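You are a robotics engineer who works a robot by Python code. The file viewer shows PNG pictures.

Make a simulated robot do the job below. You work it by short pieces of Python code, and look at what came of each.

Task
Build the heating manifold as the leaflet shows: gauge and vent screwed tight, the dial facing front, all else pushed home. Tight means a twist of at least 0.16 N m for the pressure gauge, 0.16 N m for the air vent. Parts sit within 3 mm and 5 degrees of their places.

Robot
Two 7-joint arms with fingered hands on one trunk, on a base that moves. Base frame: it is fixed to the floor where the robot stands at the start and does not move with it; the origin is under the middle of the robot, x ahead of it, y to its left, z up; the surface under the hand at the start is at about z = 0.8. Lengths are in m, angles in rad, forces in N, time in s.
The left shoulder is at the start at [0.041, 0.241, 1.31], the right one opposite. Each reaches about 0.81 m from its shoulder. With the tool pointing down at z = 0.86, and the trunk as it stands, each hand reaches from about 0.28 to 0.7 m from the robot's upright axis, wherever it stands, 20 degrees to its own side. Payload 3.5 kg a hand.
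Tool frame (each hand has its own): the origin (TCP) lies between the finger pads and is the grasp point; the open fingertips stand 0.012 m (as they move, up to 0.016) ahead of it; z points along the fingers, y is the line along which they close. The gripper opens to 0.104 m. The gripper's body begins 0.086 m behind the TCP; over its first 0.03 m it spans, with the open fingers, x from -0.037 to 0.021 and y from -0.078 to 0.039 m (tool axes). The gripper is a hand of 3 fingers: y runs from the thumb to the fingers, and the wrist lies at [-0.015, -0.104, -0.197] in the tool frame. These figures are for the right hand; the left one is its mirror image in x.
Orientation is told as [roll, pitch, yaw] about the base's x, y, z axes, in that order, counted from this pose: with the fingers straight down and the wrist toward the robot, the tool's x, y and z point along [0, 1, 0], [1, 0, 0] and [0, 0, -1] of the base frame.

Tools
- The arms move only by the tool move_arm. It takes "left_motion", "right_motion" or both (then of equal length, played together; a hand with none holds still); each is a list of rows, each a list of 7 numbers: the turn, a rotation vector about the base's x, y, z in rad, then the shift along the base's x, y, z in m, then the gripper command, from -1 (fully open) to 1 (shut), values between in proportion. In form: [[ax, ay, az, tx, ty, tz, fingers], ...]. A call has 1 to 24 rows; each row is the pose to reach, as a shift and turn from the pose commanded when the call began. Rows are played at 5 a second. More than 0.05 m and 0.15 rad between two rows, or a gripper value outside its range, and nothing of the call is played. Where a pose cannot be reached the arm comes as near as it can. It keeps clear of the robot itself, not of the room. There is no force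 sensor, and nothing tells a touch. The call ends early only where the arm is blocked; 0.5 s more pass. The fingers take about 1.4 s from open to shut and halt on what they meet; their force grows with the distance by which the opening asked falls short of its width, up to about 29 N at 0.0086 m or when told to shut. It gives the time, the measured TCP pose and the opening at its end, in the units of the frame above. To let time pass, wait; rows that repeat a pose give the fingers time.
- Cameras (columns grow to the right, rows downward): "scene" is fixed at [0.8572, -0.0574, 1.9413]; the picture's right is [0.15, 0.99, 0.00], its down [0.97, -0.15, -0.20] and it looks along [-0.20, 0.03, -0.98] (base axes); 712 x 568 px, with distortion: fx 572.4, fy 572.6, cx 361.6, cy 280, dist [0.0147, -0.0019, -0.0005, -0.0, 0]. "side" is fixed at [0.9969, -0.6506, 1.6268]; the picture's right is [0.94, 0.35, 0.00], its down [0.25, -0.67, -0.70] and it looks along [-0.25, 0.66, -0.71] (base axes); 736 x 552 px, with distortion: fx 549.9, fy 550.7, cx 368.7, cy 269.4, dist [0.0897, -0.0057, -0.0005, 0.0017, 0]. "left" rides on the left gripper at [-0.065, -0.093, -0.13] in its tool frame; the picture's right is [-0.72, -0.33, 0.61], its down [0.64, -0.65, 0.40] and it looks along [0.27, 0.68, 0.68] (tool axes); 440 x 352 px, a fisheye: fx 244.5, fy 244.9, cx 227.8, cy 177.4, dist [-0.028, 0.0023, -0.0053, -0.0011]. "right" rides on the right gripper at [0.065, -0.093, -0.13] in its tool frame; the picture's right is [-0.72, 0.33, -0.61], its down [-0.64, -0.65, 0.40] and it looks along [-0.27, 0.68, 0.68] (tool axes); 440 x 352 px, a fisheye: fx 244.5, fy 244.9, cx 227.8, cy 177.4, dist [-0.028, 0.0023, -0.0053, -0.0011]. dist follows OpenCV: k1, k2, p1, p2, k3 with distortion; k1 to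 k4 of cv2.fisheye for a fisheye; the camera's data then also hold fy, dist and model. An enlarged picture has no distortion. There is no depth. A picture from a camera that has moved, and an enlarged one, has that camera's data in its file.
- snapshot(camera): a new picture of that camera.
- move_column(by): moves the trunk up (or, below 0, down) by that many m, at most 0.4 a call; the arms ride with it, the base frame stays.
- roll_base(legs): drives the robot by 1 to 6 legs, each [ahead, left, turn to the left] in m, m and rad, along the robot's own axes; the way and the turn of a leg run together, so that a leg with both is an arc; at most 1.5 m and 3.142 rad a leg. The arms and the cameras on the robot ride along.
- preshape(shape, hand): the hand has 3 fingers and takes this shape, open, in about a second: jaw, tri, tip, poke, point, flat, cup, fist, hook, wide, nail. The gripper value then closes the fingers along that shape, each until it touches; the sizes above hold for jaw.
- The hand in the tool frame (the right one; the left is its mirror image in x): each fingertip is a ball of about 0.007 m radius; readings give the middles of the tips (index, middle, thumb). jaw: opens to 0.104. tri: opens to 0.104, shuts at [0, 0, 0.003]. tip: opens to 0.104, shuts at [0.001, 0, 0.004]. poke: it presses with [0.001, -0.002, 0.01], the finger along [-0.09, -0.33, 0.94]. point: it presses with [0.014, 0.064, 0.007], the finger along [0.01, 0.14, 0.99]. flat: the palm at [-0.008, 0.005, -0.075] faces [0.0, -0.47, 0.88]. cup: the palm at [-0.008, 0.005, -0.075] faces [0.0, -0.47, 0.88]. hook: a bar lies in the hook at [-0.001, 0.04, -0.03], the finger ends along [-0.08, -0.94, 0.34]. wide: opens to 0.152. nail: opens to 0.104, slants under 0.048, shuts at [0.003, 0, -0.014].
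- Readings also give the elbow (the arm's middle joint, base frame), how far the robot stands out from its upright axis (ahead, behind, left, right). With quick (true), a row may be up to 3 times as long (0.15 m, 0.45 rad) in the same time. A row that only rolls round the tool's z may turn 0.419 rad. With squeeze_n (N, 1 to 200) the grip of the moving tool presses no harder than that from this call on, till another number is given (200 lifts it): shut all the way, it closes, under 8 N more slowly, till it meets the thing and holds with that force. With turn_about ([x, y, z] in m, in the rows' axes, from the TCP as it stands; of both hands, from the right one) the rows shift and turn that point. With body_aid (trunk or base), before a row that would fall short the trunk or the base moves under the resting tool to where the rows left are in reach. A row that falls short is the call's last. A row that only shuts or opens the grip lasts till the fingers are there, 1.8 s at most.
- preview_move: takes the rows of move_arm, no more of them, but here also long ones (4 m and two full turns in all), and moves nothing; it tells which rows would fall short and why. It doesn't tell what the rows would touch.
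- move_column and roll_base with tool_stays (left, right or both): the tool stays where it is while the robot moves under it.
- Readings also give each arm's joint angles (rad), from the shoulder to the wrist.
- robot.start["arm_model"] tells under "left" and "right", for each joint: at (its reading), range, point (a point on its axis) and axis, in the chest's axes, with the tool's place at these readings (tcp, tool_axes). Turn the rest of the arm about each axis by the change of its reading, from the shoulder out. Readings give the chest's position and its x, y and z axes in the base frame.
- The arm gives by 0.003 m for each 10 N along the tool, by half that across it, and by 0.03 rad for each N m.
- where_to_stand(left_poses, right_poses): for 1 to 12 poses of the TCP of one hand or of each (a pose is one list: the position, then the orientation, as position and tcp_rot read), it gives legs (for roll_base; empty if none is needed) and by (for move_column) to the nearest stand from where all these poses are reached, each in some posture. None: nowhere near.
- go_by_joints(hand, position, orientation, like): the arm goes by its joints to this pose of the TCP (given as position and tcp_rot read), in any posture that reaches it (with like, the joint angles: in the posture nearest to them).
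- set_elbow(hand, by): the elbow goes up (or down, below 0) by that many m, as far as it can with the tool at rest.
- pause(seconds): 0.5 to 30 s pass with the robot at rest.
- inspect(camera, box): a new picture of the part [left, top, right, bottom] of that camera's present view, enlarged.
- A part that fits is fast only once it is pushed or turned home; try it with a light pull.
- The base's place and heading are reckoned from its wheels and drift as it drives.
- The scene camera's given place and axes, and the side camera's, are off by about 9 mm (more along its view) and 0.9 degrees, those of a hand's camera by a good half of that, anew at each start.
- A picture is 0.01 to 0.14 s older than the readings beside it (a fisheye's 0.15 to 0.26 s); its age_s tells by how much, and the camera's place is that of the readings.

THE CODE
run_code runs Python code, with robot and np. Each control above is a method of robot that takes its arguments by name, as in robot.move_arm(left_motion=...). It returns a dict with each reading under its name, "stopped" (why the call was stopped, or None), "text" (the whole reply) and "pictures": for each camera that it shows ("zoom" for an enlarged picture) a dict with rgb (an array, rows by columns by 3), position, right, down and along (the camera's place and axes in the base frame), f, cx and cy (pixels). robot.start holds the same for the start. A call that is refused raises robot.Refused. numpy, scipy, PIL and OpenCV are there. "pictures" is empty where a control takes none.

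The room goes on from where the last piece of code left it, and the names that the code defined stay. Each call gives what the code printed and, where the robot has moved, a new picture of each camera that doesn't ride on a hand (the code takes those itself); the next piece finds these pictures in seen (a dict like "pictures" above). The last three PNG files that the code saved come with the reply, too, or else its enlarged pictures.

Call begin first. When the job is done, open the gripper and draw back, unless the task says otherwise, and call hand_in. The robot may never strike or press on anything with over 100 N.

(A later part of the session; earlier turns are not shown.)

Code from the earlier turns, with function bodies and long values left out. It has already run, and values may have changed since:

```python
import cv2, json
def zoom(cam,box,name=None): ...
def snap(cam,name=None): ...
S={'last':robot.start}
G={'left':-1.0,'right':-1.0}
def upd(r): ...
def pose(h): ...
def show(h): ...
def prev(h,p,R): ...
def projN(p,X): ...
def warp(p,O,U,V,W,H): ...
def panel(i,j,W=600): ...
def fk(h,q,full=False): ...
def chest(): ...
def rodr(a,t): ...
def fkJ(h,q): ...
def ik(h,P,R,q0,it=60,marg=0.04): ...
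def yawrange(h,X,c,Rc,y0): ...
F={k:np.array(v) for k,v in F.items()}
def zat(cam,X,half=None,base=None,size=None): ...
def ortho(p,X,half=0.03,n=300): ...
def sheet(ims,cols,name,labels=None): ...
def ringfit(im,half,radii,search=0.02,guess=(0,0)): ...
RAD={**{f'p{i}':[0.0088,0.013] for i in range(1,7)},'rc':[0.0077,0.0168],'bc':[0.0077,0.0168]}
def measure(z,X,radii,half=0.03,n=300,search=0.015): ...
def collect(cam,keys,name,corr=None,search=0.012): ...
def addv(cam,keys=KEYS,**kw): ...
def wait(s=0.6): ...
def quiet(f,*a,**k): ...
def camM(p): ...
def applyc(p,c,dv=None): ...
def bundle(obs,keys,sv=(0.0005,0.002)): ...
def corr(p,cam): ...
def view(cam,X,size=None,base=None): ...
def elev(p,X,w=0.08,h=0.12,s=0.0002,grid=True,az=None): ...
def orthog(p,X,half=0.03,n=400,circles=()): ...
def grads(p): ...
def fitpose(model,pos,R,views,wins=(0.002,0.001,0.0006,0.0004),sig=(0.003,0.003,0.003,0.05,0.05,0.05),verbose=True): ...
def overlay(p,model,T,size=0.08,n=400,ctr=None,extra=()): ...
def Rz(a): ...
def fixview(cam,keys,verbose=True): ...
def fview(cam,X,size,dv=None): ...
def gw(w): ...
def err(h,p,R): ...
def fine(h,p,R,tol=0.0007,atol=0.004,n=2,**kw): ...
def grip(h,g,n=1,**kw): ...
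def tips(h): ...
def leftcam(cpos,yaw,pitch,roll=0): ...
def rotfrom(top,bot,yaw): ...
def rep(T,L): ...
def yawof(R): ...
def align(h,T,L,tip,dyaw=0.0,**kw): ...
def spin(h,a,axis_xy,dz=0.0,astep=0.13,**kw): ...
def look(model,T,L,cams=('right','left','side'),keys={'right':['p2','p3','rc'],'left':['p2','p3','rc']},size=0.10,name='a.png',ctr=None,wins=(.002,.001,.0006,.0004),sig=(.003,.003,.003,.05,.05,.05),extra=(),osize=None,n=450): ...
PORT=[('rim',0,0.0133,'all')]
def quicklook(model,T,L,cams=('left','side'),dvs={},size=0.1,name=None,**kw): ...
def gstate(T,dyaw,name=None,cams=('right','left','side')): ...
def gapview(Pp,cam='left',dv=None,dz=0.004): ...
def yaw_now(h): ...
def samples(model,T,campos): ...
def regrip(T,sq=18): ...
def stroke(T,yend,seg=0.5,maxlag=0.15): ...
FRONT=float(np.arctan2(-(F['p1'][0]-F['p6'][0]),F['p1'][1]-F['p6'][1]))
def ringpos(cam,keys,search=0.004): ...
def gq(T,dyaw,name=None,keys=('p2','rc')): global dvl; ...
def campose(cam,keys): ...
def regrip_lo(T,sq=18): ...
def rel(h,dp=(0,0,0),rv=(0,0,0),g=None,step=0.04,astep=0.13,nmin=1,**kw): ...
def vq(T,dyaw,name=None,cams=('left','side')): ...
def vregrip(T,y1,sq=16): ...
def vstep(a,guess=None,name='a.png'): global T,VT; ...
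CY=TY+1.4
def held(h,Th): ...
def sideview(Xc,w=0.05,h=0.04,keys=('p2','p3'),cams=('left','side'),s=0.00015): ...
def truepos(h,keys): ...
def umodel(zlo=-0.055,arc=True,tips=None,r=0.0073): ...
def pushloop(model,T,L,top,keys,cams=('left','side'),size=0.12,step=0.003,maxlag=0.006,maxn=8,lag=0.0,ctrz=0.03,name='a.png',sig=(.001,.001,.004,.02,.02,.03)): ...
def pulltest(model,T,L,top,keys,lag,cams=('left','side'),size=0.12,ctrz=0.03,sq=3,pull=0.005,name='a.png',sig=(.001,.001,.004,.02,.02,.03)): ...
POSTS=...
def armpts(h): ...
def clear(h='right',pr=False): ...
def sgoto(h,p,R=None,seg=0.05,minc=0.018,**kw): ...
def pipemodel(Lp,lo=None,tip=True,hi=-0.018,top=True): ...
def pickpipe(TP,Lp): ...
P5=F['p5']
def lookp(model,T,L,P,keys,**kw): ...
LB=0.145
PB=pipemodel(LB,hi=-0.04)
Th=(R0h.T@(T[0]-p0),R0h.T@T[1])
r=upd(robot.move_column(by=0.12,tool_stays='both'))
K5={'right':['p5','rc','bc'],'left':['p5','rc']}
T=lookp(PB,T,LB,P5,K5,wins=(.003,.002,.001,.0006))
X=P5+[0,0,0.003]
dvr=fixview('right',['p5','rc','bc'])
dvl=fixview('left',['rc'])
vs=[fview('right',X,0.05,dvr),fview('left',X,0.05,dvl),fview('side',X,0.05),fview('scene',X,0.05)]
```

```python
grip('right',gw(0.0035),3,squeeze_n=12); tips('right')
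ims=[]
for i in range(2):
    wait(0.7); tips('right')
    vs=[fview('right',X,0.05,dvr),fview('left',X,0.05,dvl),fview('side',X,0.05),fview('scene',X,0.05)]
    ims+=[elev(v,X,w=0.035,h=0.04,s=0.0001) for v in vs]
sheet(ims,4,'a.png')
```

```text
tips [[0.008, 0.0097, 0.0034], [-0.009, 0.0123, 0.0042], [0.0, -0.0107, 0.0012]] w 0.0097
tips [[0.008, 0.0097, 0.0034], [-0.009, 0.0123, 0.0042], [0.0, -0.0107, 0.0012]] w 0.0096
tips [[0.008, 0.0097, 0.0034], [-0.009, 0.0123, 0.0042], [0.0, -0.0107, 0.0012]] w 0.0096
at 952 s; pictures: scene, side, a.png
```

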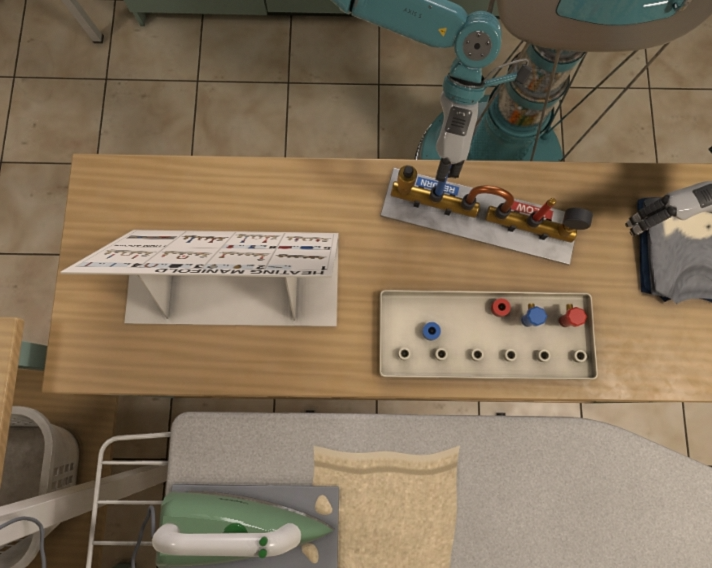

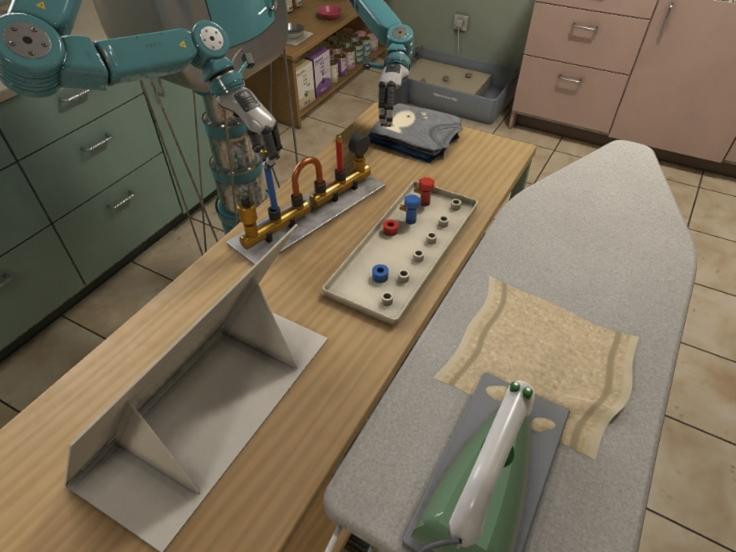

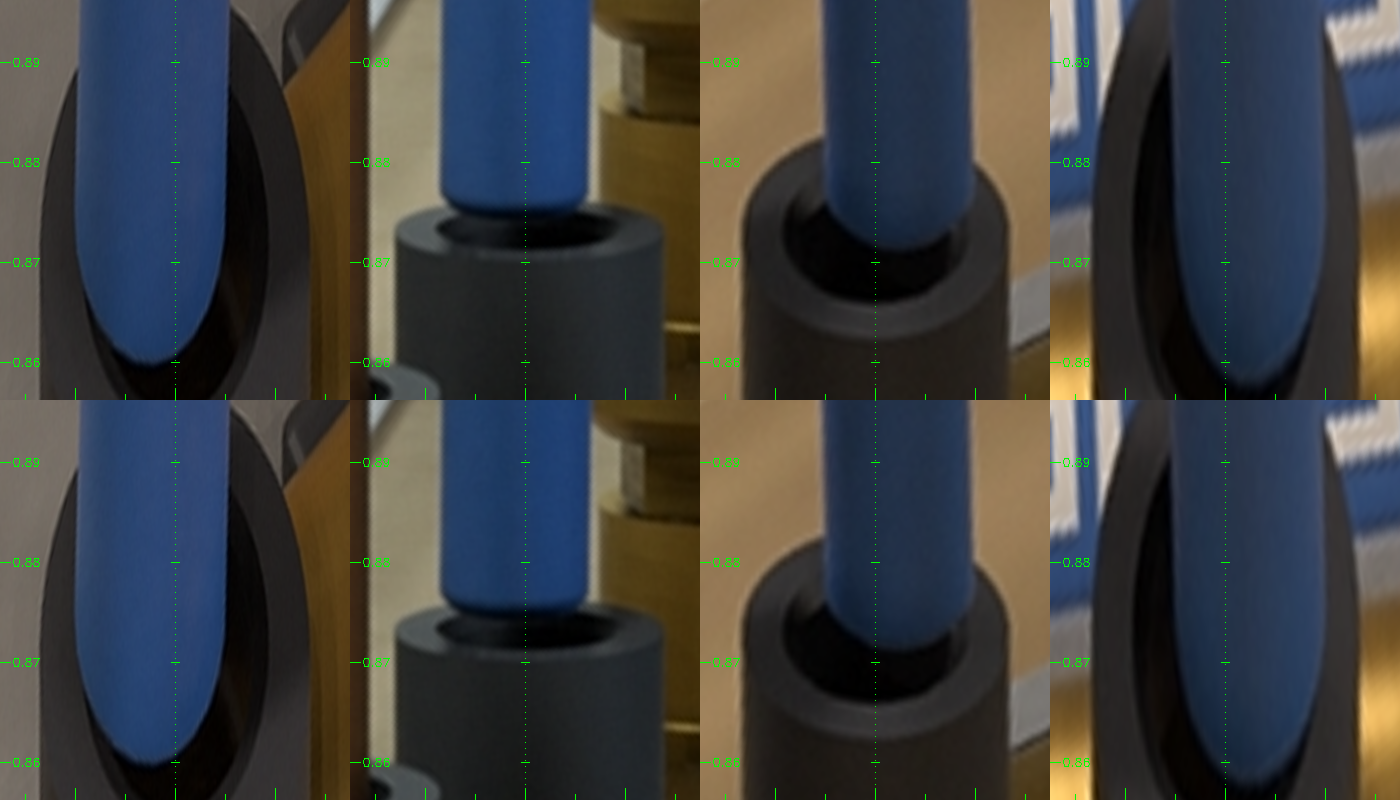

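```python
top=np.array([0.464,0.1565,1.0217]); bot=P5+[0.0016,0.0019,0.0035]
T=lookp(PB,(top,rotfrom(top,bot,0)),LB,P5,K5,name=None,cams=('right','left','side'))
T=align('right',T,-LB,P5+[0,0,0.003],0,step=0.003); wait(1.0)
T=lookp(PB,T,LB,P5,K5,wins=(.003,.002,.001,.0006),cams=('right','left','side'),name='b.png'); tips('right')
dvr=fixview('right',['p5','rc','bc'])
vs=[fview('right',X,0.05,dvr),fview('left',X,0.05,dvl),fview('side',X,0.05),fview('scene',X,0.05)]
sheet([elev(v,X,w=0.035,h=0.04,s=0.0001) for v in vs],4,'a.png')
```

```text
right fix ['p5', 'rc', 'bc'] [-0.4331 -0.6065 -0.2516 -0.1907  0.3665 -0.8365] res 0.04710947739182382
left fix ['rc'] [ 0.0044 -0.2043  0.498  -1.2751 -0.5875 -0.2297] res 0.008502359701263895
inliers ['198/260', '162/260', '216/260'] dx [ 0.0003 -0.0006 -0.0016  0.0076  0.0036  0.0002]
org [0.4643 0.1559 1.0201] tip [0.4664 0.1588 0.8752] axis [-0.0147 -0.02    0.9997] yaw -0.0001
right fix ['p5', 'rc', 'bc'] [ 0.7852 -0.242  -0.1909 -0.0991  0.4841 -2.3526] res 0.0675284432007025
left fix ['rc'] [ 0.0073 -0.1965  0.483  -1.2351 -0.5724 -0.2143] res 0.008199783788822043
inliers ['194/260', '155/260', '221/260'] dx [-0.0003 -0.0002  0.0002 -0.0107 -0.0021 -0.0003]
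org [0.4648 0.1562 1.0214] tip [0.4651 0.1546 0.8765] axis [-0.0021  0.0107  0.9999] yaw -0.0002
tips [[0.008, 0.0097, 0.0034], [-0.0091, 0.0112, 0.0041], [-0.0007, -0.0115, 0.0017]] w 0.0106
right fix ['p5', 'rc', 'bc'] [ 0.7823 -0.2393 -0.2001 -0.1142  0.4707 -2.3514] res 0.06631364690290897
at 953 s; pictures: scene, side, b.png, a.png
```

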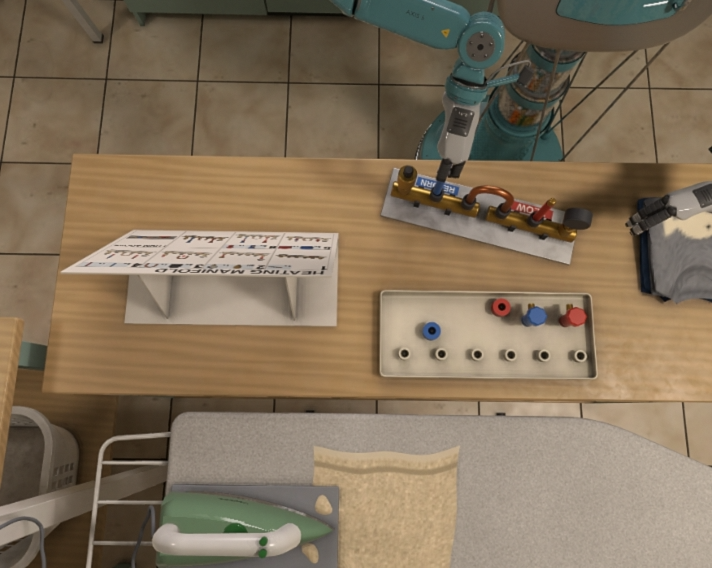

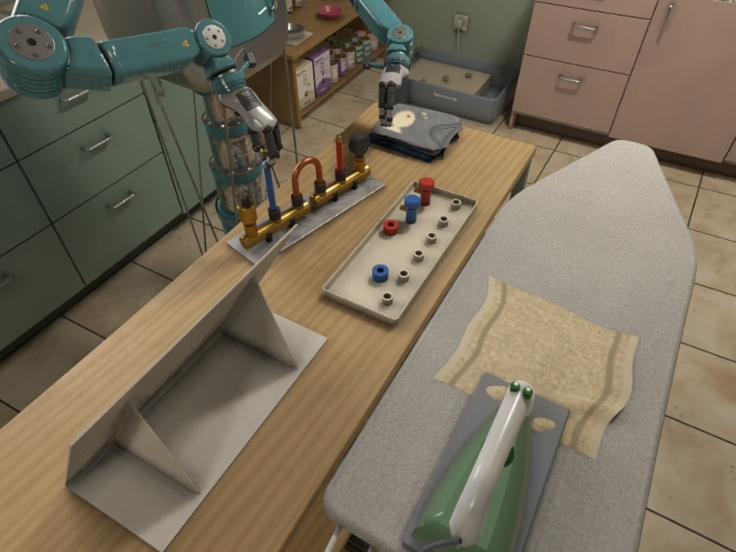

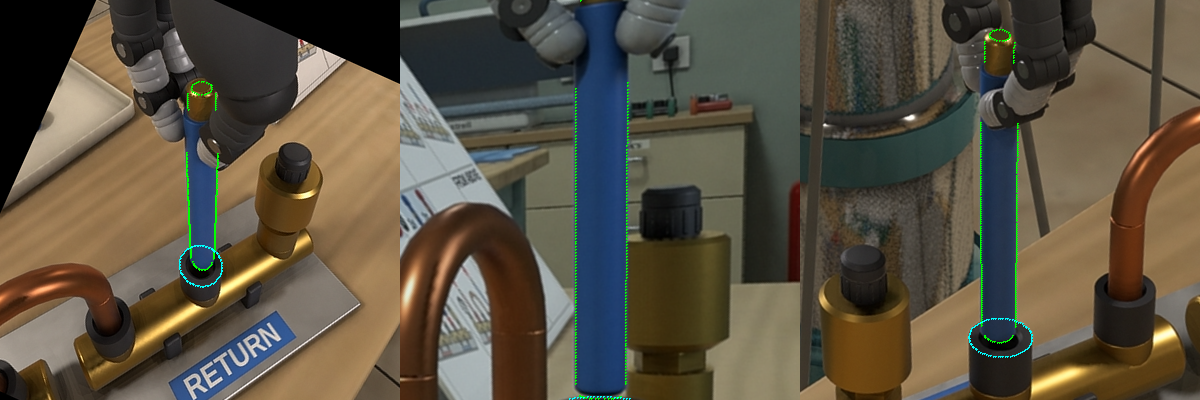

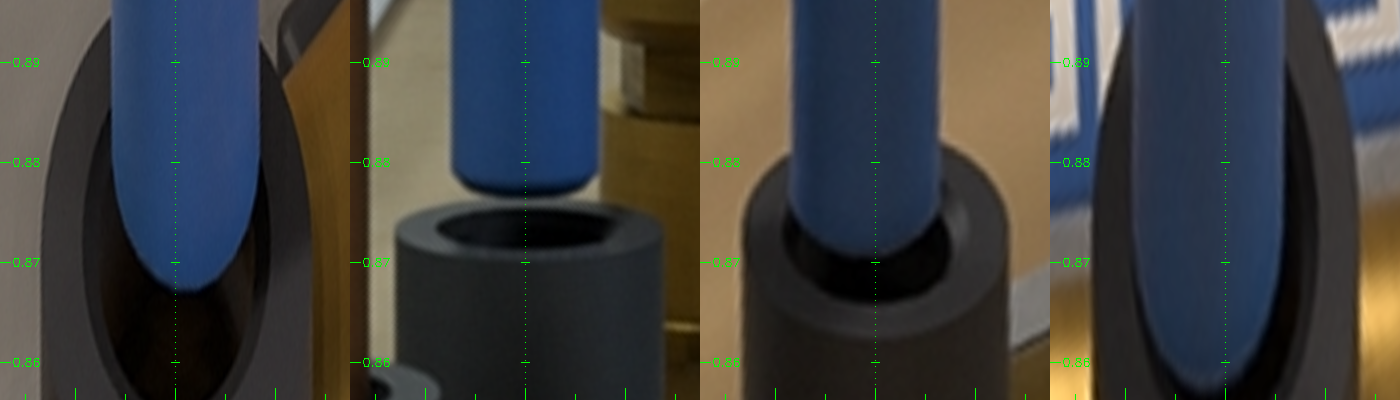

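```python
rel('right',[0,0.0012,-0.001]); wait(0.5)
rel('right',[0,0,-0.013],step=0.0015); wait(0.5); show('right'); tips('right')
PBi=pipemodel(LB,lo=-0.115,tip=False,hi=-0.04)
K5={'right':['rc','bc'],'left':['rc']}
T=lookp(PBi,(np.r_[P5[:2],T[0][2]-0.014],np.eye(3)),LB,P5,K5,cams=('right','left','side'),wins=(.003,.002,.001,.0006),name='b.png')
if T[0][2]<1.011:
    T,lag=pushloop(PBi,T,-LB,P5,K5,cams=('right','left','side'),size=0.17,ctrz=0.065,maxlag=0.0045); tips('right')
```

```text
right t 957.1 pos [0.4641, 0.1596, 0.9843] rot [-0.031, -0.032, -0.412] w 0.0106 j [0.649, 1.089, -1.295, 2.351, 0.173, -1.457, 1.569] stop None
tips [[0.008, 0.0097, 0.0034], [-0.0091, 0.0112, 0.0041], [-0.0007, -0.0115, 0.0017]] w 0.0106
right fix ['rc', 'bc'] [-0.1958 -0.2165  0.0526 -0.2708  0.2525 -0.7933] res 0.01050726059245507
left fix ['rc'] [-0.0092 -0.2107  0.496  -1.2765 -0.5728 -0.2671] res 0.008675281940927811
inliers ['143/192', '129/192', '154/192'] dx [-0.0007  0.0013  0.0013 -0.0076 -0.0022 -0.0001]
org [0.4643 0.1577 1.0088] tip [0.4646 0.1566 0.8638] axis [-0.0022  0.0076  1.    ] yaw -0.0001
depth 0.0127 lag -0.0002 org [0.4643 0.1581 1.0056] axis [-0.0039  0.0116  0.9999] yaw -0.000 tcp [0.4644, 0.1604, 0.9816] w 0.0106
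depth 0.0153 lag 0.0002 org [0.4645 0.1573 1.003 ] axis [-0.0032  0.0081  1.    ] yaw 0.000 tcp [0.464, 0.1596, 0.9789] w 0.0106
depth 0.0184 lag 0.0001 org [0.4648 0.1577 0.9998] axis [0.0004 0.0082 1.    ] yaw 0.000 tcp [0.4639, 0.1597, 0.9763] w 0.0106
depth 0.0215 lag -0.0000 org [0.4648 0.1578 0.9968] axis [0.0002 0.0091 1.    ] yaw 0.000 tcp [0.465, 0.1604, 0.9734] w 0.0106
depth 0.0216 lag 0.0029 org [0.4647 0.1578 0.9967] axis [-0.0018  0.0078  1.    ] yaw 0.000 tcp [0.4645, 0.1595, 0.9708] w 0.0096
depth 0.0216 lag 0.0059 org [0.465  0.1568 0.9967] axis [ 0.0012 -0.0007  1.    ] yaw 0.000 tcp [0.4652, 0.1594, 0.9716] w 0.0096
tips [[0.0081, 0.0089, 0.0026], [-0.0087, 0.0108, 0.0036], [0.0001, -0.011, 0.0018]] w 0.0096
at 964 s; pictures: scene, side, b.png, a.png
```

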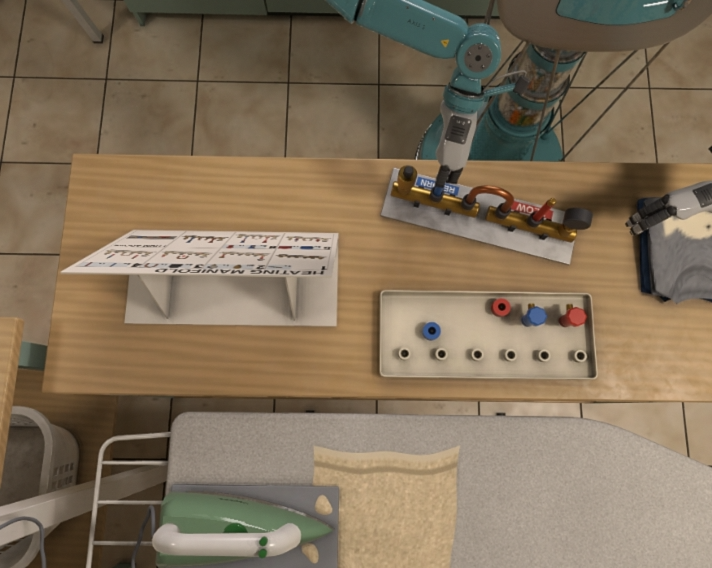

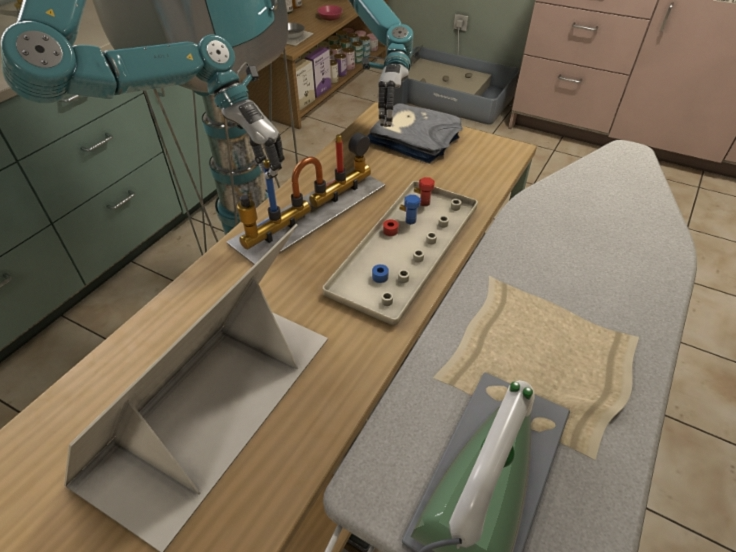

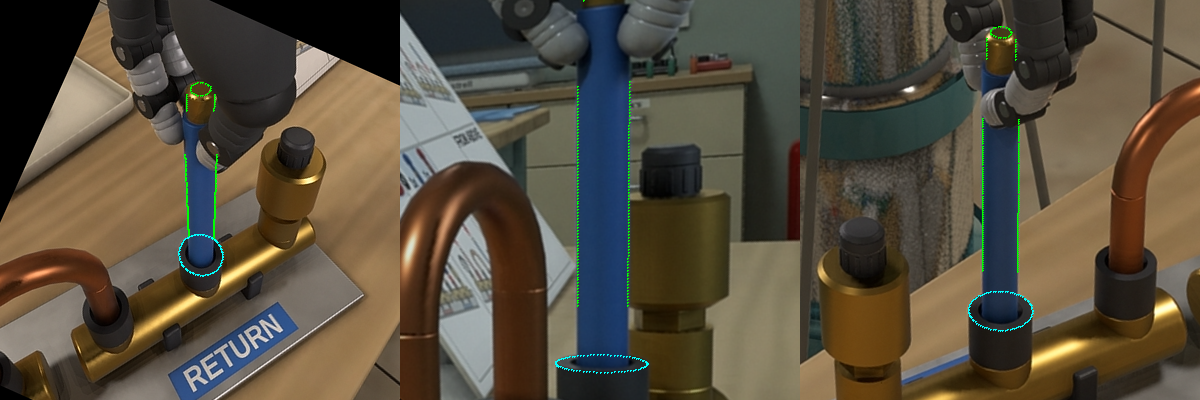

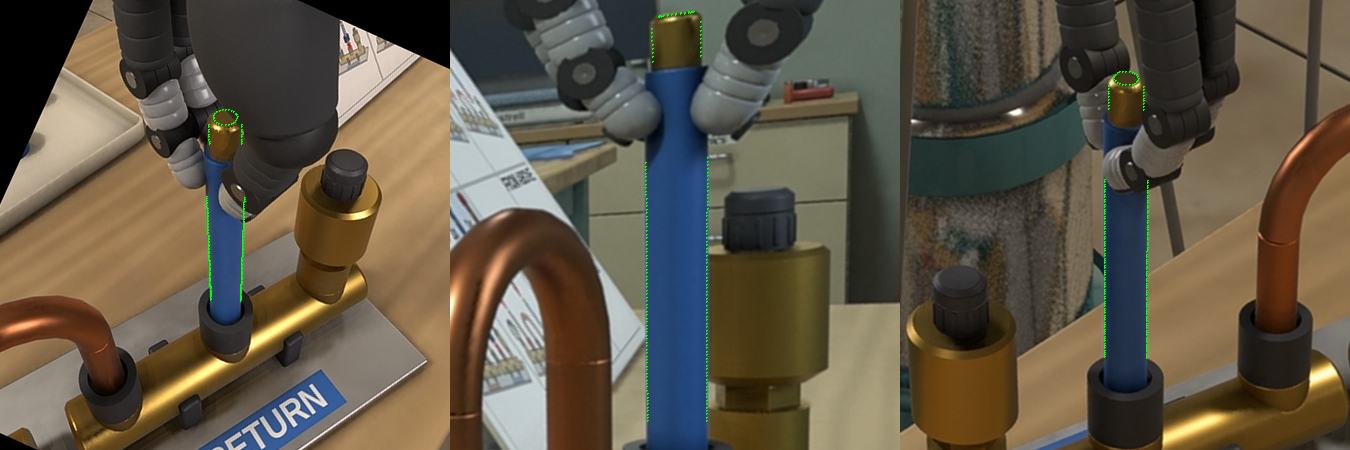

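```python
T=pulltest(PBi,T,-LB,P5,K5,lag,cams=('right','left','side'),size=0.17,ctrz=0.065,pull=0.005,sq=3); tips('right')
grip('right',gw(0.034),squeeze_n=12); wait(0.5); tips('right')
rel('right',[0,0,0.048],step=0.012); 
POSTS['blue']=(P5[0],P5[1],0.998,0.008)
sgoto('right',[0.56,0.15,1.03],[0,0,-0.3]); wait()
TBfin=lookp(pipemodel(LB,lo=-0.115,tip=False),T,LB,P5,K5,name='b.png')
```

```text
depth 0.0216 org [0.4648 0.157  0.9966] axis [0.0004 0.0007 1.    ] yaw 0.000 tcp [0.4652, 0.1586, 0.9728] w 0.0122
depth 0.0216 org [0.4648 0.1568 0.9967] axis [ 0.     -0.0008  1.    ] yaw 0.000 tcp [0.4642, 0.1585, 0.9754] w 0.0122
tips [[0.0091, 0.0105, 0.0029], [-0.0081, 0.0125, 0.0035], [-0.0004, -0.0117, 0.0023]] w 0.0122
tips [[0.0092, 0.0244, 0.0042], [-0.0074, 0.0247, 0.0046], [0.0003, -0.025, 0.0031]] w 0.0337
min clearance 0.098
right fix ['rc', 'bc'] [-1.1535  0.399  -0.1712  0.1967  2.3625  0.5929] res 0.03394854161551075
left fix ['rc'] [ 0.012  -0.2135  0.5302 -1.3538 -0.6321 -0.2238] res 0.008939550220512594
inliers ['93/236', '102/236', '215/236', '156/236'] dx [ 0.0003 -0.0005  0.      0.002   0.0011  0.0001]
org [0.465  0.1563 0.9967] tip [0.4649 0.1567 0.8517] axis [ 0.0011 -0.0028  1.    ] yaw 0.0002
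at 975 s; pictures: scene, side, a.png, b.png
```

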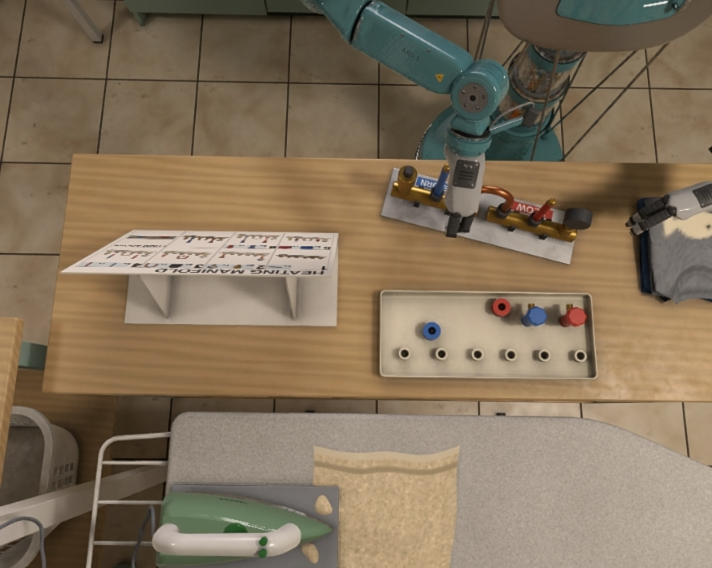

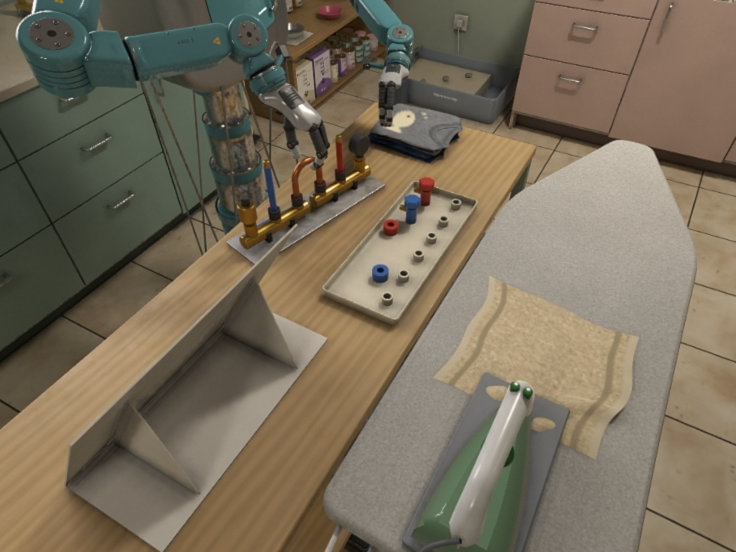

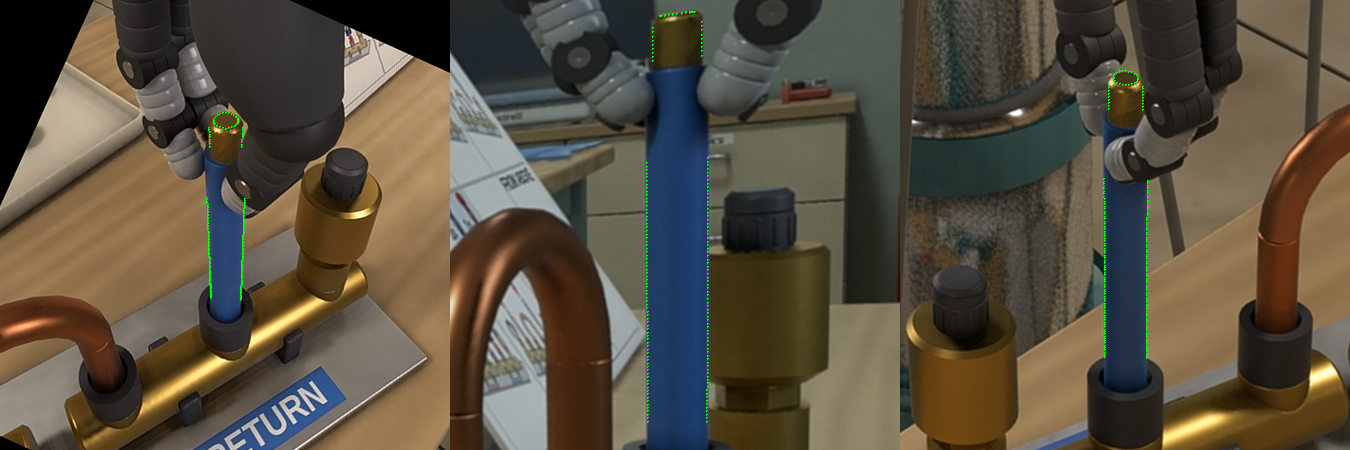

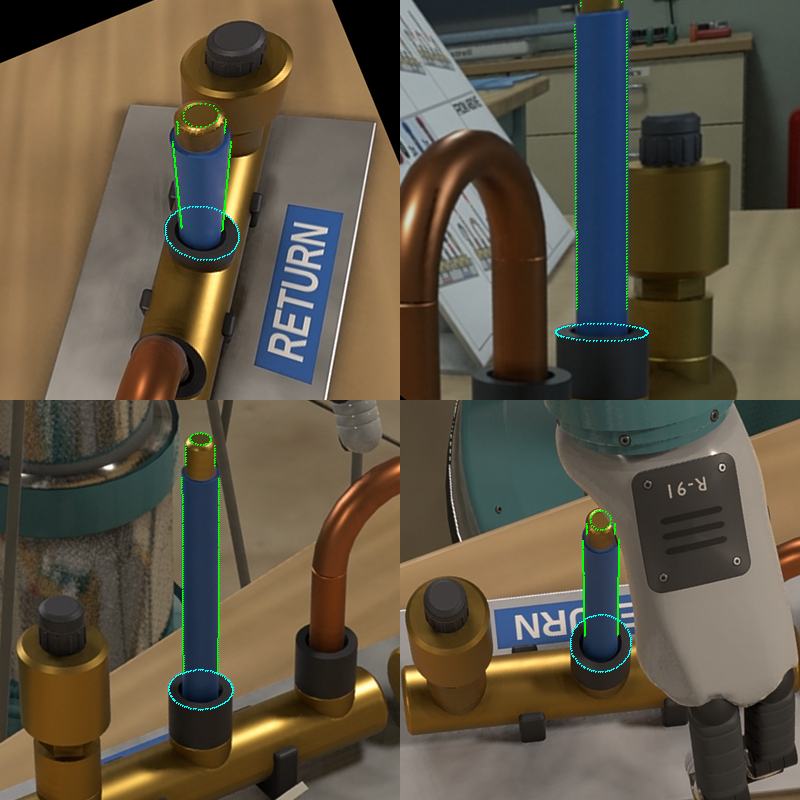

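```python
def column(target,stays='both',stepz=0.04):
    while abs(S['last']['chest position'][2]-target)>0.008:
        d=np.clip(target-S['last']['chest position'][2],-stepz,stepz)
        r=upd(robot.move_column(by=float(d),tool_stays=stays))
        if r['stopped']: print('stopped',r['stopped']); break
        if clear('right')<0.02: clear('right',True); raise RuntimeError('clearance')
    print('chest',S['last']['chest position']); clear('right',True)
sgoto('right',[0.66,0.21,1.02],[0,0,0.6])
column(1.21)
RC=F['rc']; g=np.r_[RC[:2],0.8205]
print(prev('right',g,[0,0,CY]).split('\n')[0])
sgoto('right',[*RC[:2],0.95],[0,0,CY],g=gw(0.048))
sgoto('right',[*RC[:2],0.85],[0,0,CY],seg=0.03); wait(); show('right'); clear('right',True)
COL=[('rim',0,0.017,'all'),('rim',0,0.0078,'all'),('cyl',-0.019,-0.002,0.017),('rim',-0.021,0.017,'near')]
pt,Rt=truepos('right',['rc']); print(pt)
sheet([overlay(v,COL,(RC,np.eye(3)),size=0.12,n=450,ctr=RC+[0,0,0.01]) for v in [fview('right',RC,0.13),fview('side',RC,0.13),fview('left',RC,0.13)]],3,'a.png')
```

```text
min clearance 0.111
chest [0.2007, 0.4656, 1.2099]
clearance 0.155 cam-blue elbow [ 0.3568 -0.0187  1.1602] wrist [0.582  0.1371 1.2182]
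every row is in reach
min clearance 0.096
min clearance 0.046
right t 989.5 pos [0.7043, 0.2526, 0.8673] rot [-0.022, -0.052, 1.237] w 0.0478 j [1.206, 0.504, -1.161, 1.105, 1.696, -1.082, -1.037] stop None
clearance 0.047 fore-blue elbow [0.4081 0.065  1.0862] wrist [0.676  0.1409 1.0582]
right fix ['rc'] [-1.1735  0.8761 -0.2843  0.7332  1.3099  1.0103] res 0.02011758622294023
[0.7029 0.2537 0.8669]
at 989 s; pictures: scene, side, a.png
```

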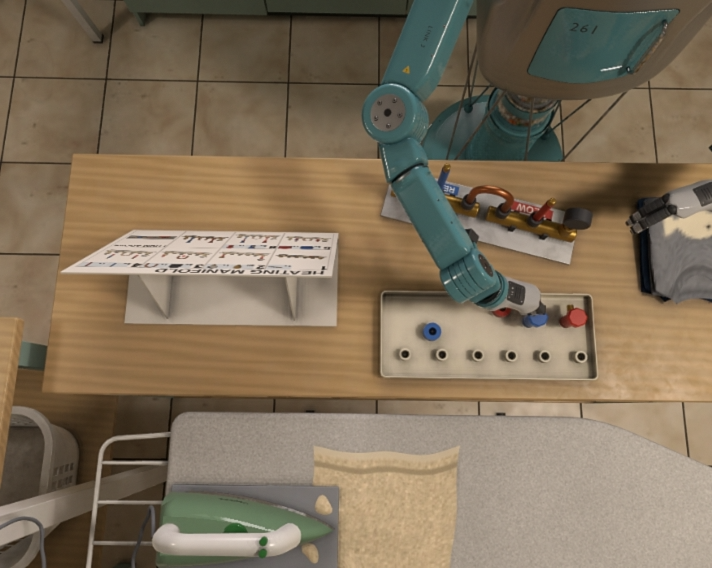

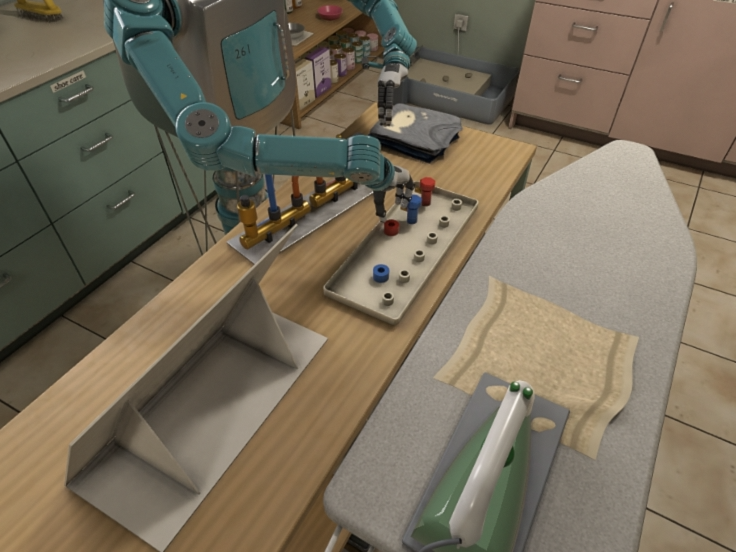

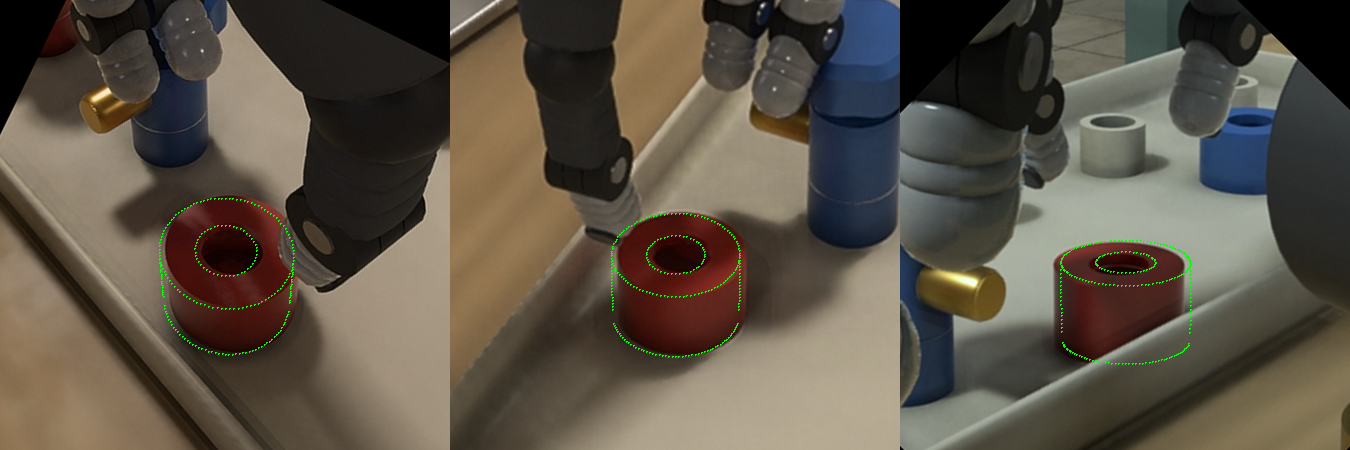

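```python
rel('right',[0,0,0.05],step=0.015); rel('right',[0,0,0.04],step=0.02); wait(1.0); show('right')
_=ringpos('scene',['rc','bc','s_g','s_v','s_r'],search=0.006); _=ringpos('side',['rc','bc','s_g','s_r'],search=0.006)
zoom('side',[370,165,480,255],'a.png'); zoom('scene',[480,280,610,385],'b.png');
```

```text
right t 992.7 pos [0.703, 0.2516, 0.9397] rot [-0.003, -0.002, 1.232] w 0.048 j [1.346, 0.545, -1.173, 1.22, 1.691, -1.206, -0.859] stop None
scene rc [3.1339 2.1685] 0.89
scene bc [2.8481 2.052 ] 0.98
scene s_g [2.6406 1.8847] 1.0
scene s_v [2.9306 1.9163] 1.0
scene s_r [3.0858 1.8676] 1.0
side rc [3.2359 2.123 ] 0.94
side bc [2.7974 2.0903] 0.94
side s_g [2.6855 1.891 ] 0.99
side s_r [3.0897 1.9779] 0.92
at 993 s; pictures: scene, side, a.png, b.png
```

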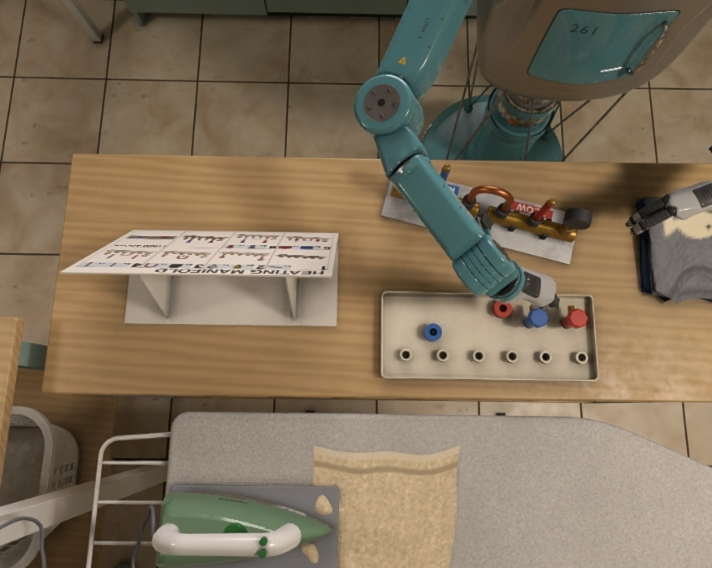

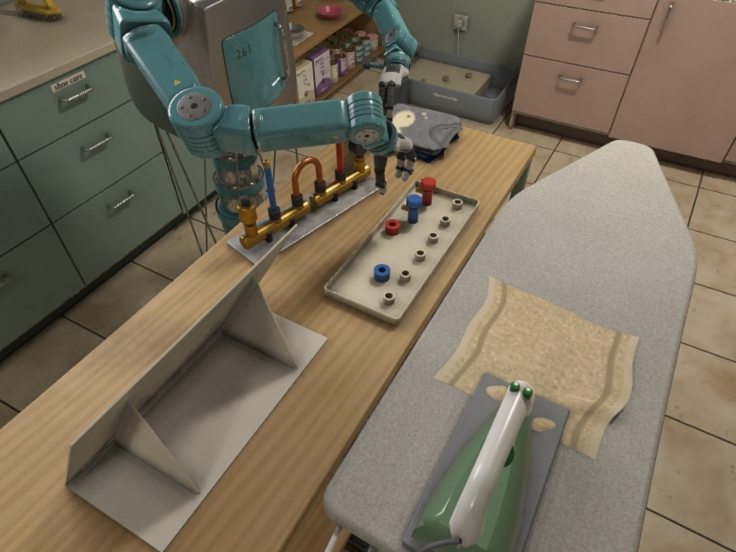

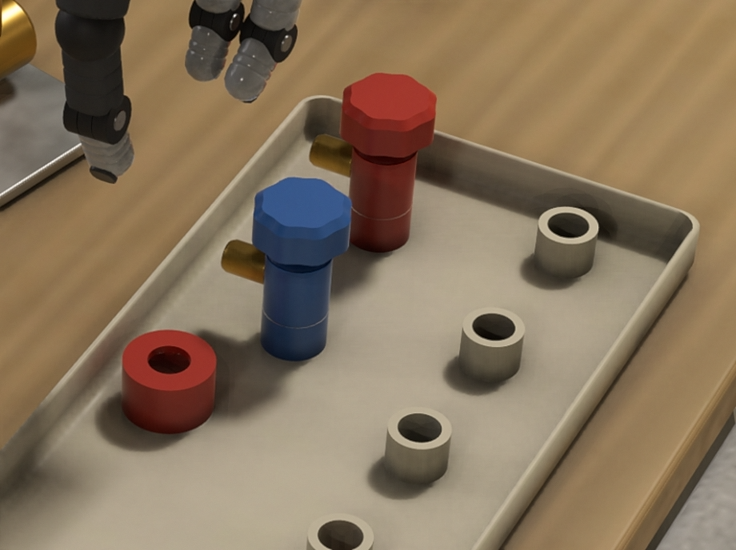

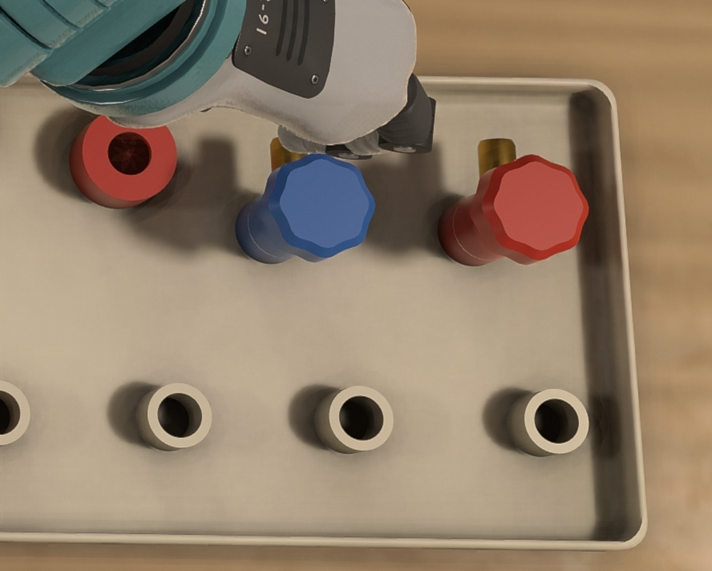

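```python
for c in ['scene','side','right','left']:
    snap(c,c+'.png')
```

```text
at 993 s; pictures: side.png, right.png, left.png
```

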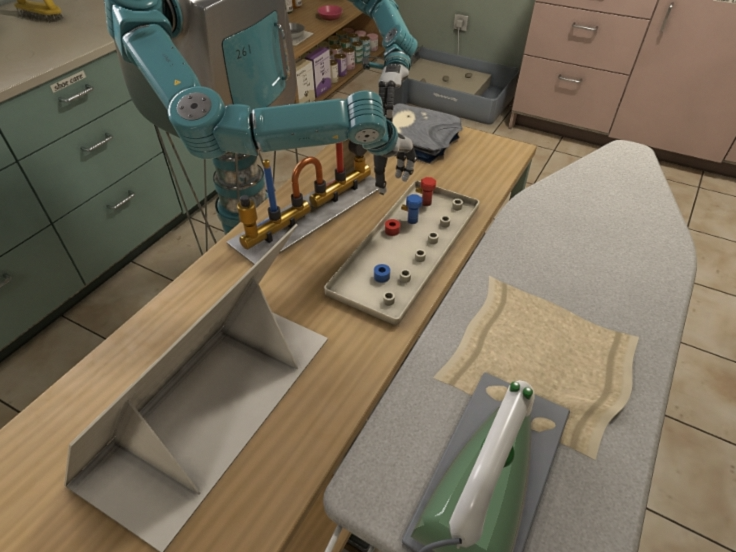

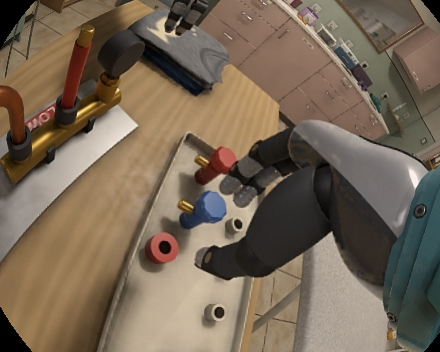

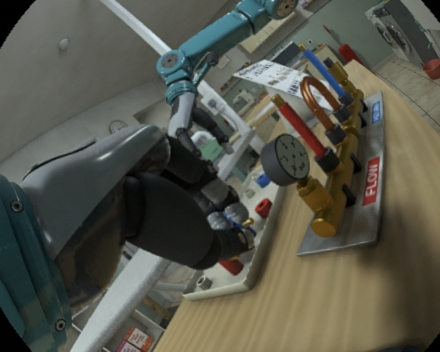

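```python
print(PORT)
snap('scene','scene.png')
```

```text
[('rim', 0, 0.0133, 'all')]
at 993 s; pictures: scene.png
```

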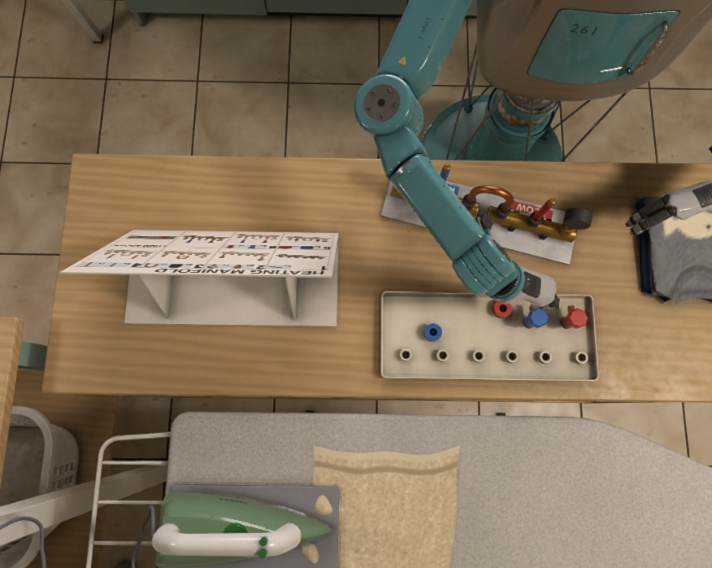

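```python
F_old={k:np.array(v) for k,v in F.items()}
for k,d in dict(rc=(3.2,2.15),bc=(2.8,2.07),s_g=(2.66,1.89),s_v=(2.93,1.92),s_r=(3.09,1.92),rv=(3.4,2.1),bv=(3.4,2.1)).items():
    F[k]=np.array(F[k],float)+np.r_[d,0]/1000
# the other three sockets
u=(F['s_r']-F['s_g'])/2
F['s_b']=F['s_r']+u*0.95; F['s_5']=F['s_r']+u*1.9; F['s_6']=F['s_r']+u*3.0
for k in ['s_b','s_5','s_6']: RAD[k]=[0.0078,0.0115]
a=ringpos('scene',['rc','bc','s_g','s_v','s_r','s_b','s_5','s_6'],search=0.012)
b=ringpos('side',['rc','bc','s_g','s_v','s_r','s_b','s_5','s_6'],search=0.012)
ims=[]
for c in ['scene','side']:
    for k in ['rc','bv','rv']:
        ims.append(orthog(view(c,F[k],size=0.09),F[k],half=0.04,n=400,circles=(0.017,)))
sheet(ims,3,'a.png')
```

```text
scene rc [-0.0651  0.0134] 0.87
scene bc [ 0.0374 -0.0368] 0.98
scene s_g [-0.0206 -0.0293] 1.0
scene s_v [-0.0091 -0.0061] 1.0
scene s_r [ 0.0059 -0.0557] 1.0
scene s_b [-0.3734 -2.5019] 1.0
scene s_5 [-0.7864 -4.9467] 1.0
scene s_6 [ -2.0066 -12.9747] 1.0
side rc [ 0.0018 -0.0415] 0.97
side bc [0.036  0.0286] 0.93
side s_g [0.0181 0.0136] 0.99
side s_v [ 0.0519 -0.0235] 0.99
side s_r [-0.0359  0.0422] 0.93
side s_b [-0.3539 -2.3527] 0.97
side s_5 [-0.7939 -4.7303] 0.93
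side s_6 [ -1.9633 -12.7227] 0.96
at 993 s; pictures: a.png
```

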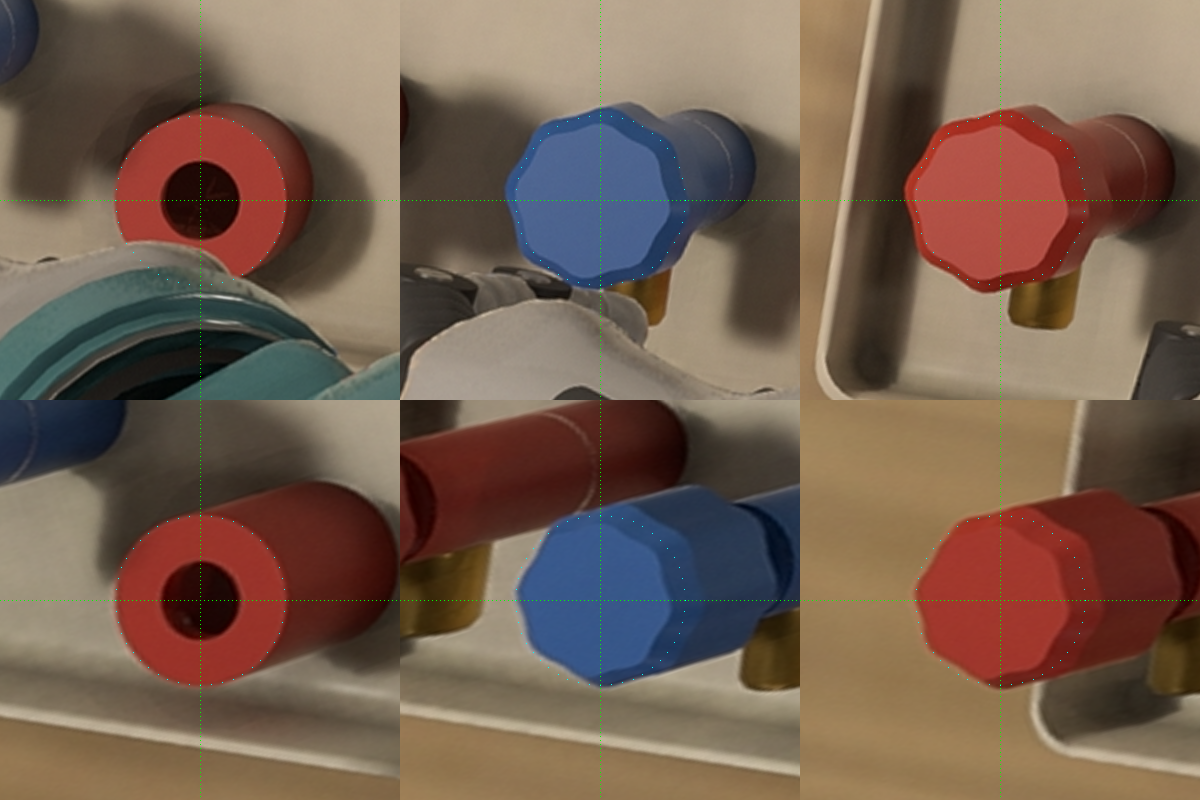

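```python
for k in ['s_b','s_5','s_6']:
    F[k]=(a[k][0]+b[k][0])/2
F['bv']=F['bv']+[0,0.0014,0]; F['rv']=F['rv']+[0,0.0012,0]
print(S['last']['right_joint angles']); am=robot.start['arm_model']['right']; print(am if not isinstance(am,dict) else {k:(v if k!='joints' else [j['range'] for j in v]) for k,v in am.items()})
sgoto('right',[0.68,0.27,0.975],[0,0,0.46])
def toolview(cam,h,plane,w=0.16,hh=0.16,s=0.0003,off=0.0):
    p,R=pose(h); c=p+R@np.array([0,0,-0.055])
    v=view(cam,c,size=0.2)
    ax=R[:,1] if plane=='yz' else R[:,0]; nn=R[:,0] if plane=='yz' else R[:,1]
    O=p-ax*w/2+R[:,2]*(-(hh-0.02))+nn*off
    W=int(w/s);H=int(hh/s); im=warp(v,O,ax*w,R[:,2]*hh,W,H).copy()
    im=np.clip((im/255.)**0.7*255,0,255).astype(np.uint8)
    for a_ in np.arange(-w/2,w/2+1e-6,0.01):
        for z_ in np.arange(-(hh-0.02),0.0201,0.01):
            u=int(round((a_+w/2)/s)); vv=int(round((z_+hh-0.02)/s)); cv2.circle(im,(u,vv),2 if (abs(a_)<1e-6 or abs(z_)<1e-6) else 1,(0,255,0) if (round(a_*100)%5 or round(z_*100)%5) else (255,255,0),-1)
    d=R.T@(v['position']-c); print(cam,'dir',d/np.linalg.norm(d))
    return im
grip('right',gw(0.040),2); wait(0.6); tips('right')
im1=toolview('left','right','yz')
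upd(robot.preshape(shape='tip',hand='right')); G['right']=-1
grip('right',gw(0.040),2); wait(0.6); tips('right')
im2=toolview('left','right','yz')
sheet([im1,im2],2,'a.png'); snap('right','right.png')
```

```text
[1.346, 0.545, -1.173, 1.22, 1.691, -1.206, -0.859]
{'at': [0.73059, 0.0363, -0.63268, 1.99072, 0.04904, -1.9902, 0.65153], 'range': [[-1.15192, 2.96706], [-0.40143, 2.56563], [-2.56563, 2.56563], [0.03491, 2.51327], [-2.86234, 2.86234], [-2.00713, 2.00713], [-3.00197, 3.00197]], 'point': [[0.02, -0.1735, 0.0], [0.02, -0.2405, 0.0], [0.0803, -0.2438, -0.0673], [0.2388, -0.2345, -0.2095], [0.2893, -0.1791, -0.1534], [0.3441, -0.0742, -0.0056], [0.3797, -0.0742, -0.0476]], 'axis': [[0.0, -1.0, 0.0], [-0.7448, 0.0, -0.6673], [0.6669, -0.0362, -0.7443], [0.4209, -0.8059, 0.4164], [0.2896, 0.5544, 0.7803], [0.4626, -0.7947, 0.393], [0.6475, 0.0001, -0.7621]], 'slides': [False, False, False, False, False, False, False], 'tcp': [0.4599, -0.0591, -0.1965], 'tool_axes': [[-0.0005, 1.0, -0.0004], [0.9983, 0.0005, 0.0584], [0.0584, -0.0003, -0.9983]]}
min clearance 0.098
tips [[0.0086, 0.027, 0.0038], [-0.0077, 0.0267, 0.0039], [0.0004, -0.0269, 0.0034]] w 0.0381
left dir [ 0.993  -0.0016  0.1179]
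tips [[0.0006, 0.0272, 0.0052], [-0.0084, -0.004, -0.0469], [-0.0003, -0.0281, 0.0029]] w 0.0393
left dir [ 0.993  -0.0017  0.118 ]
at 1000 s; pictures: scene, side, a.png, right.png
```

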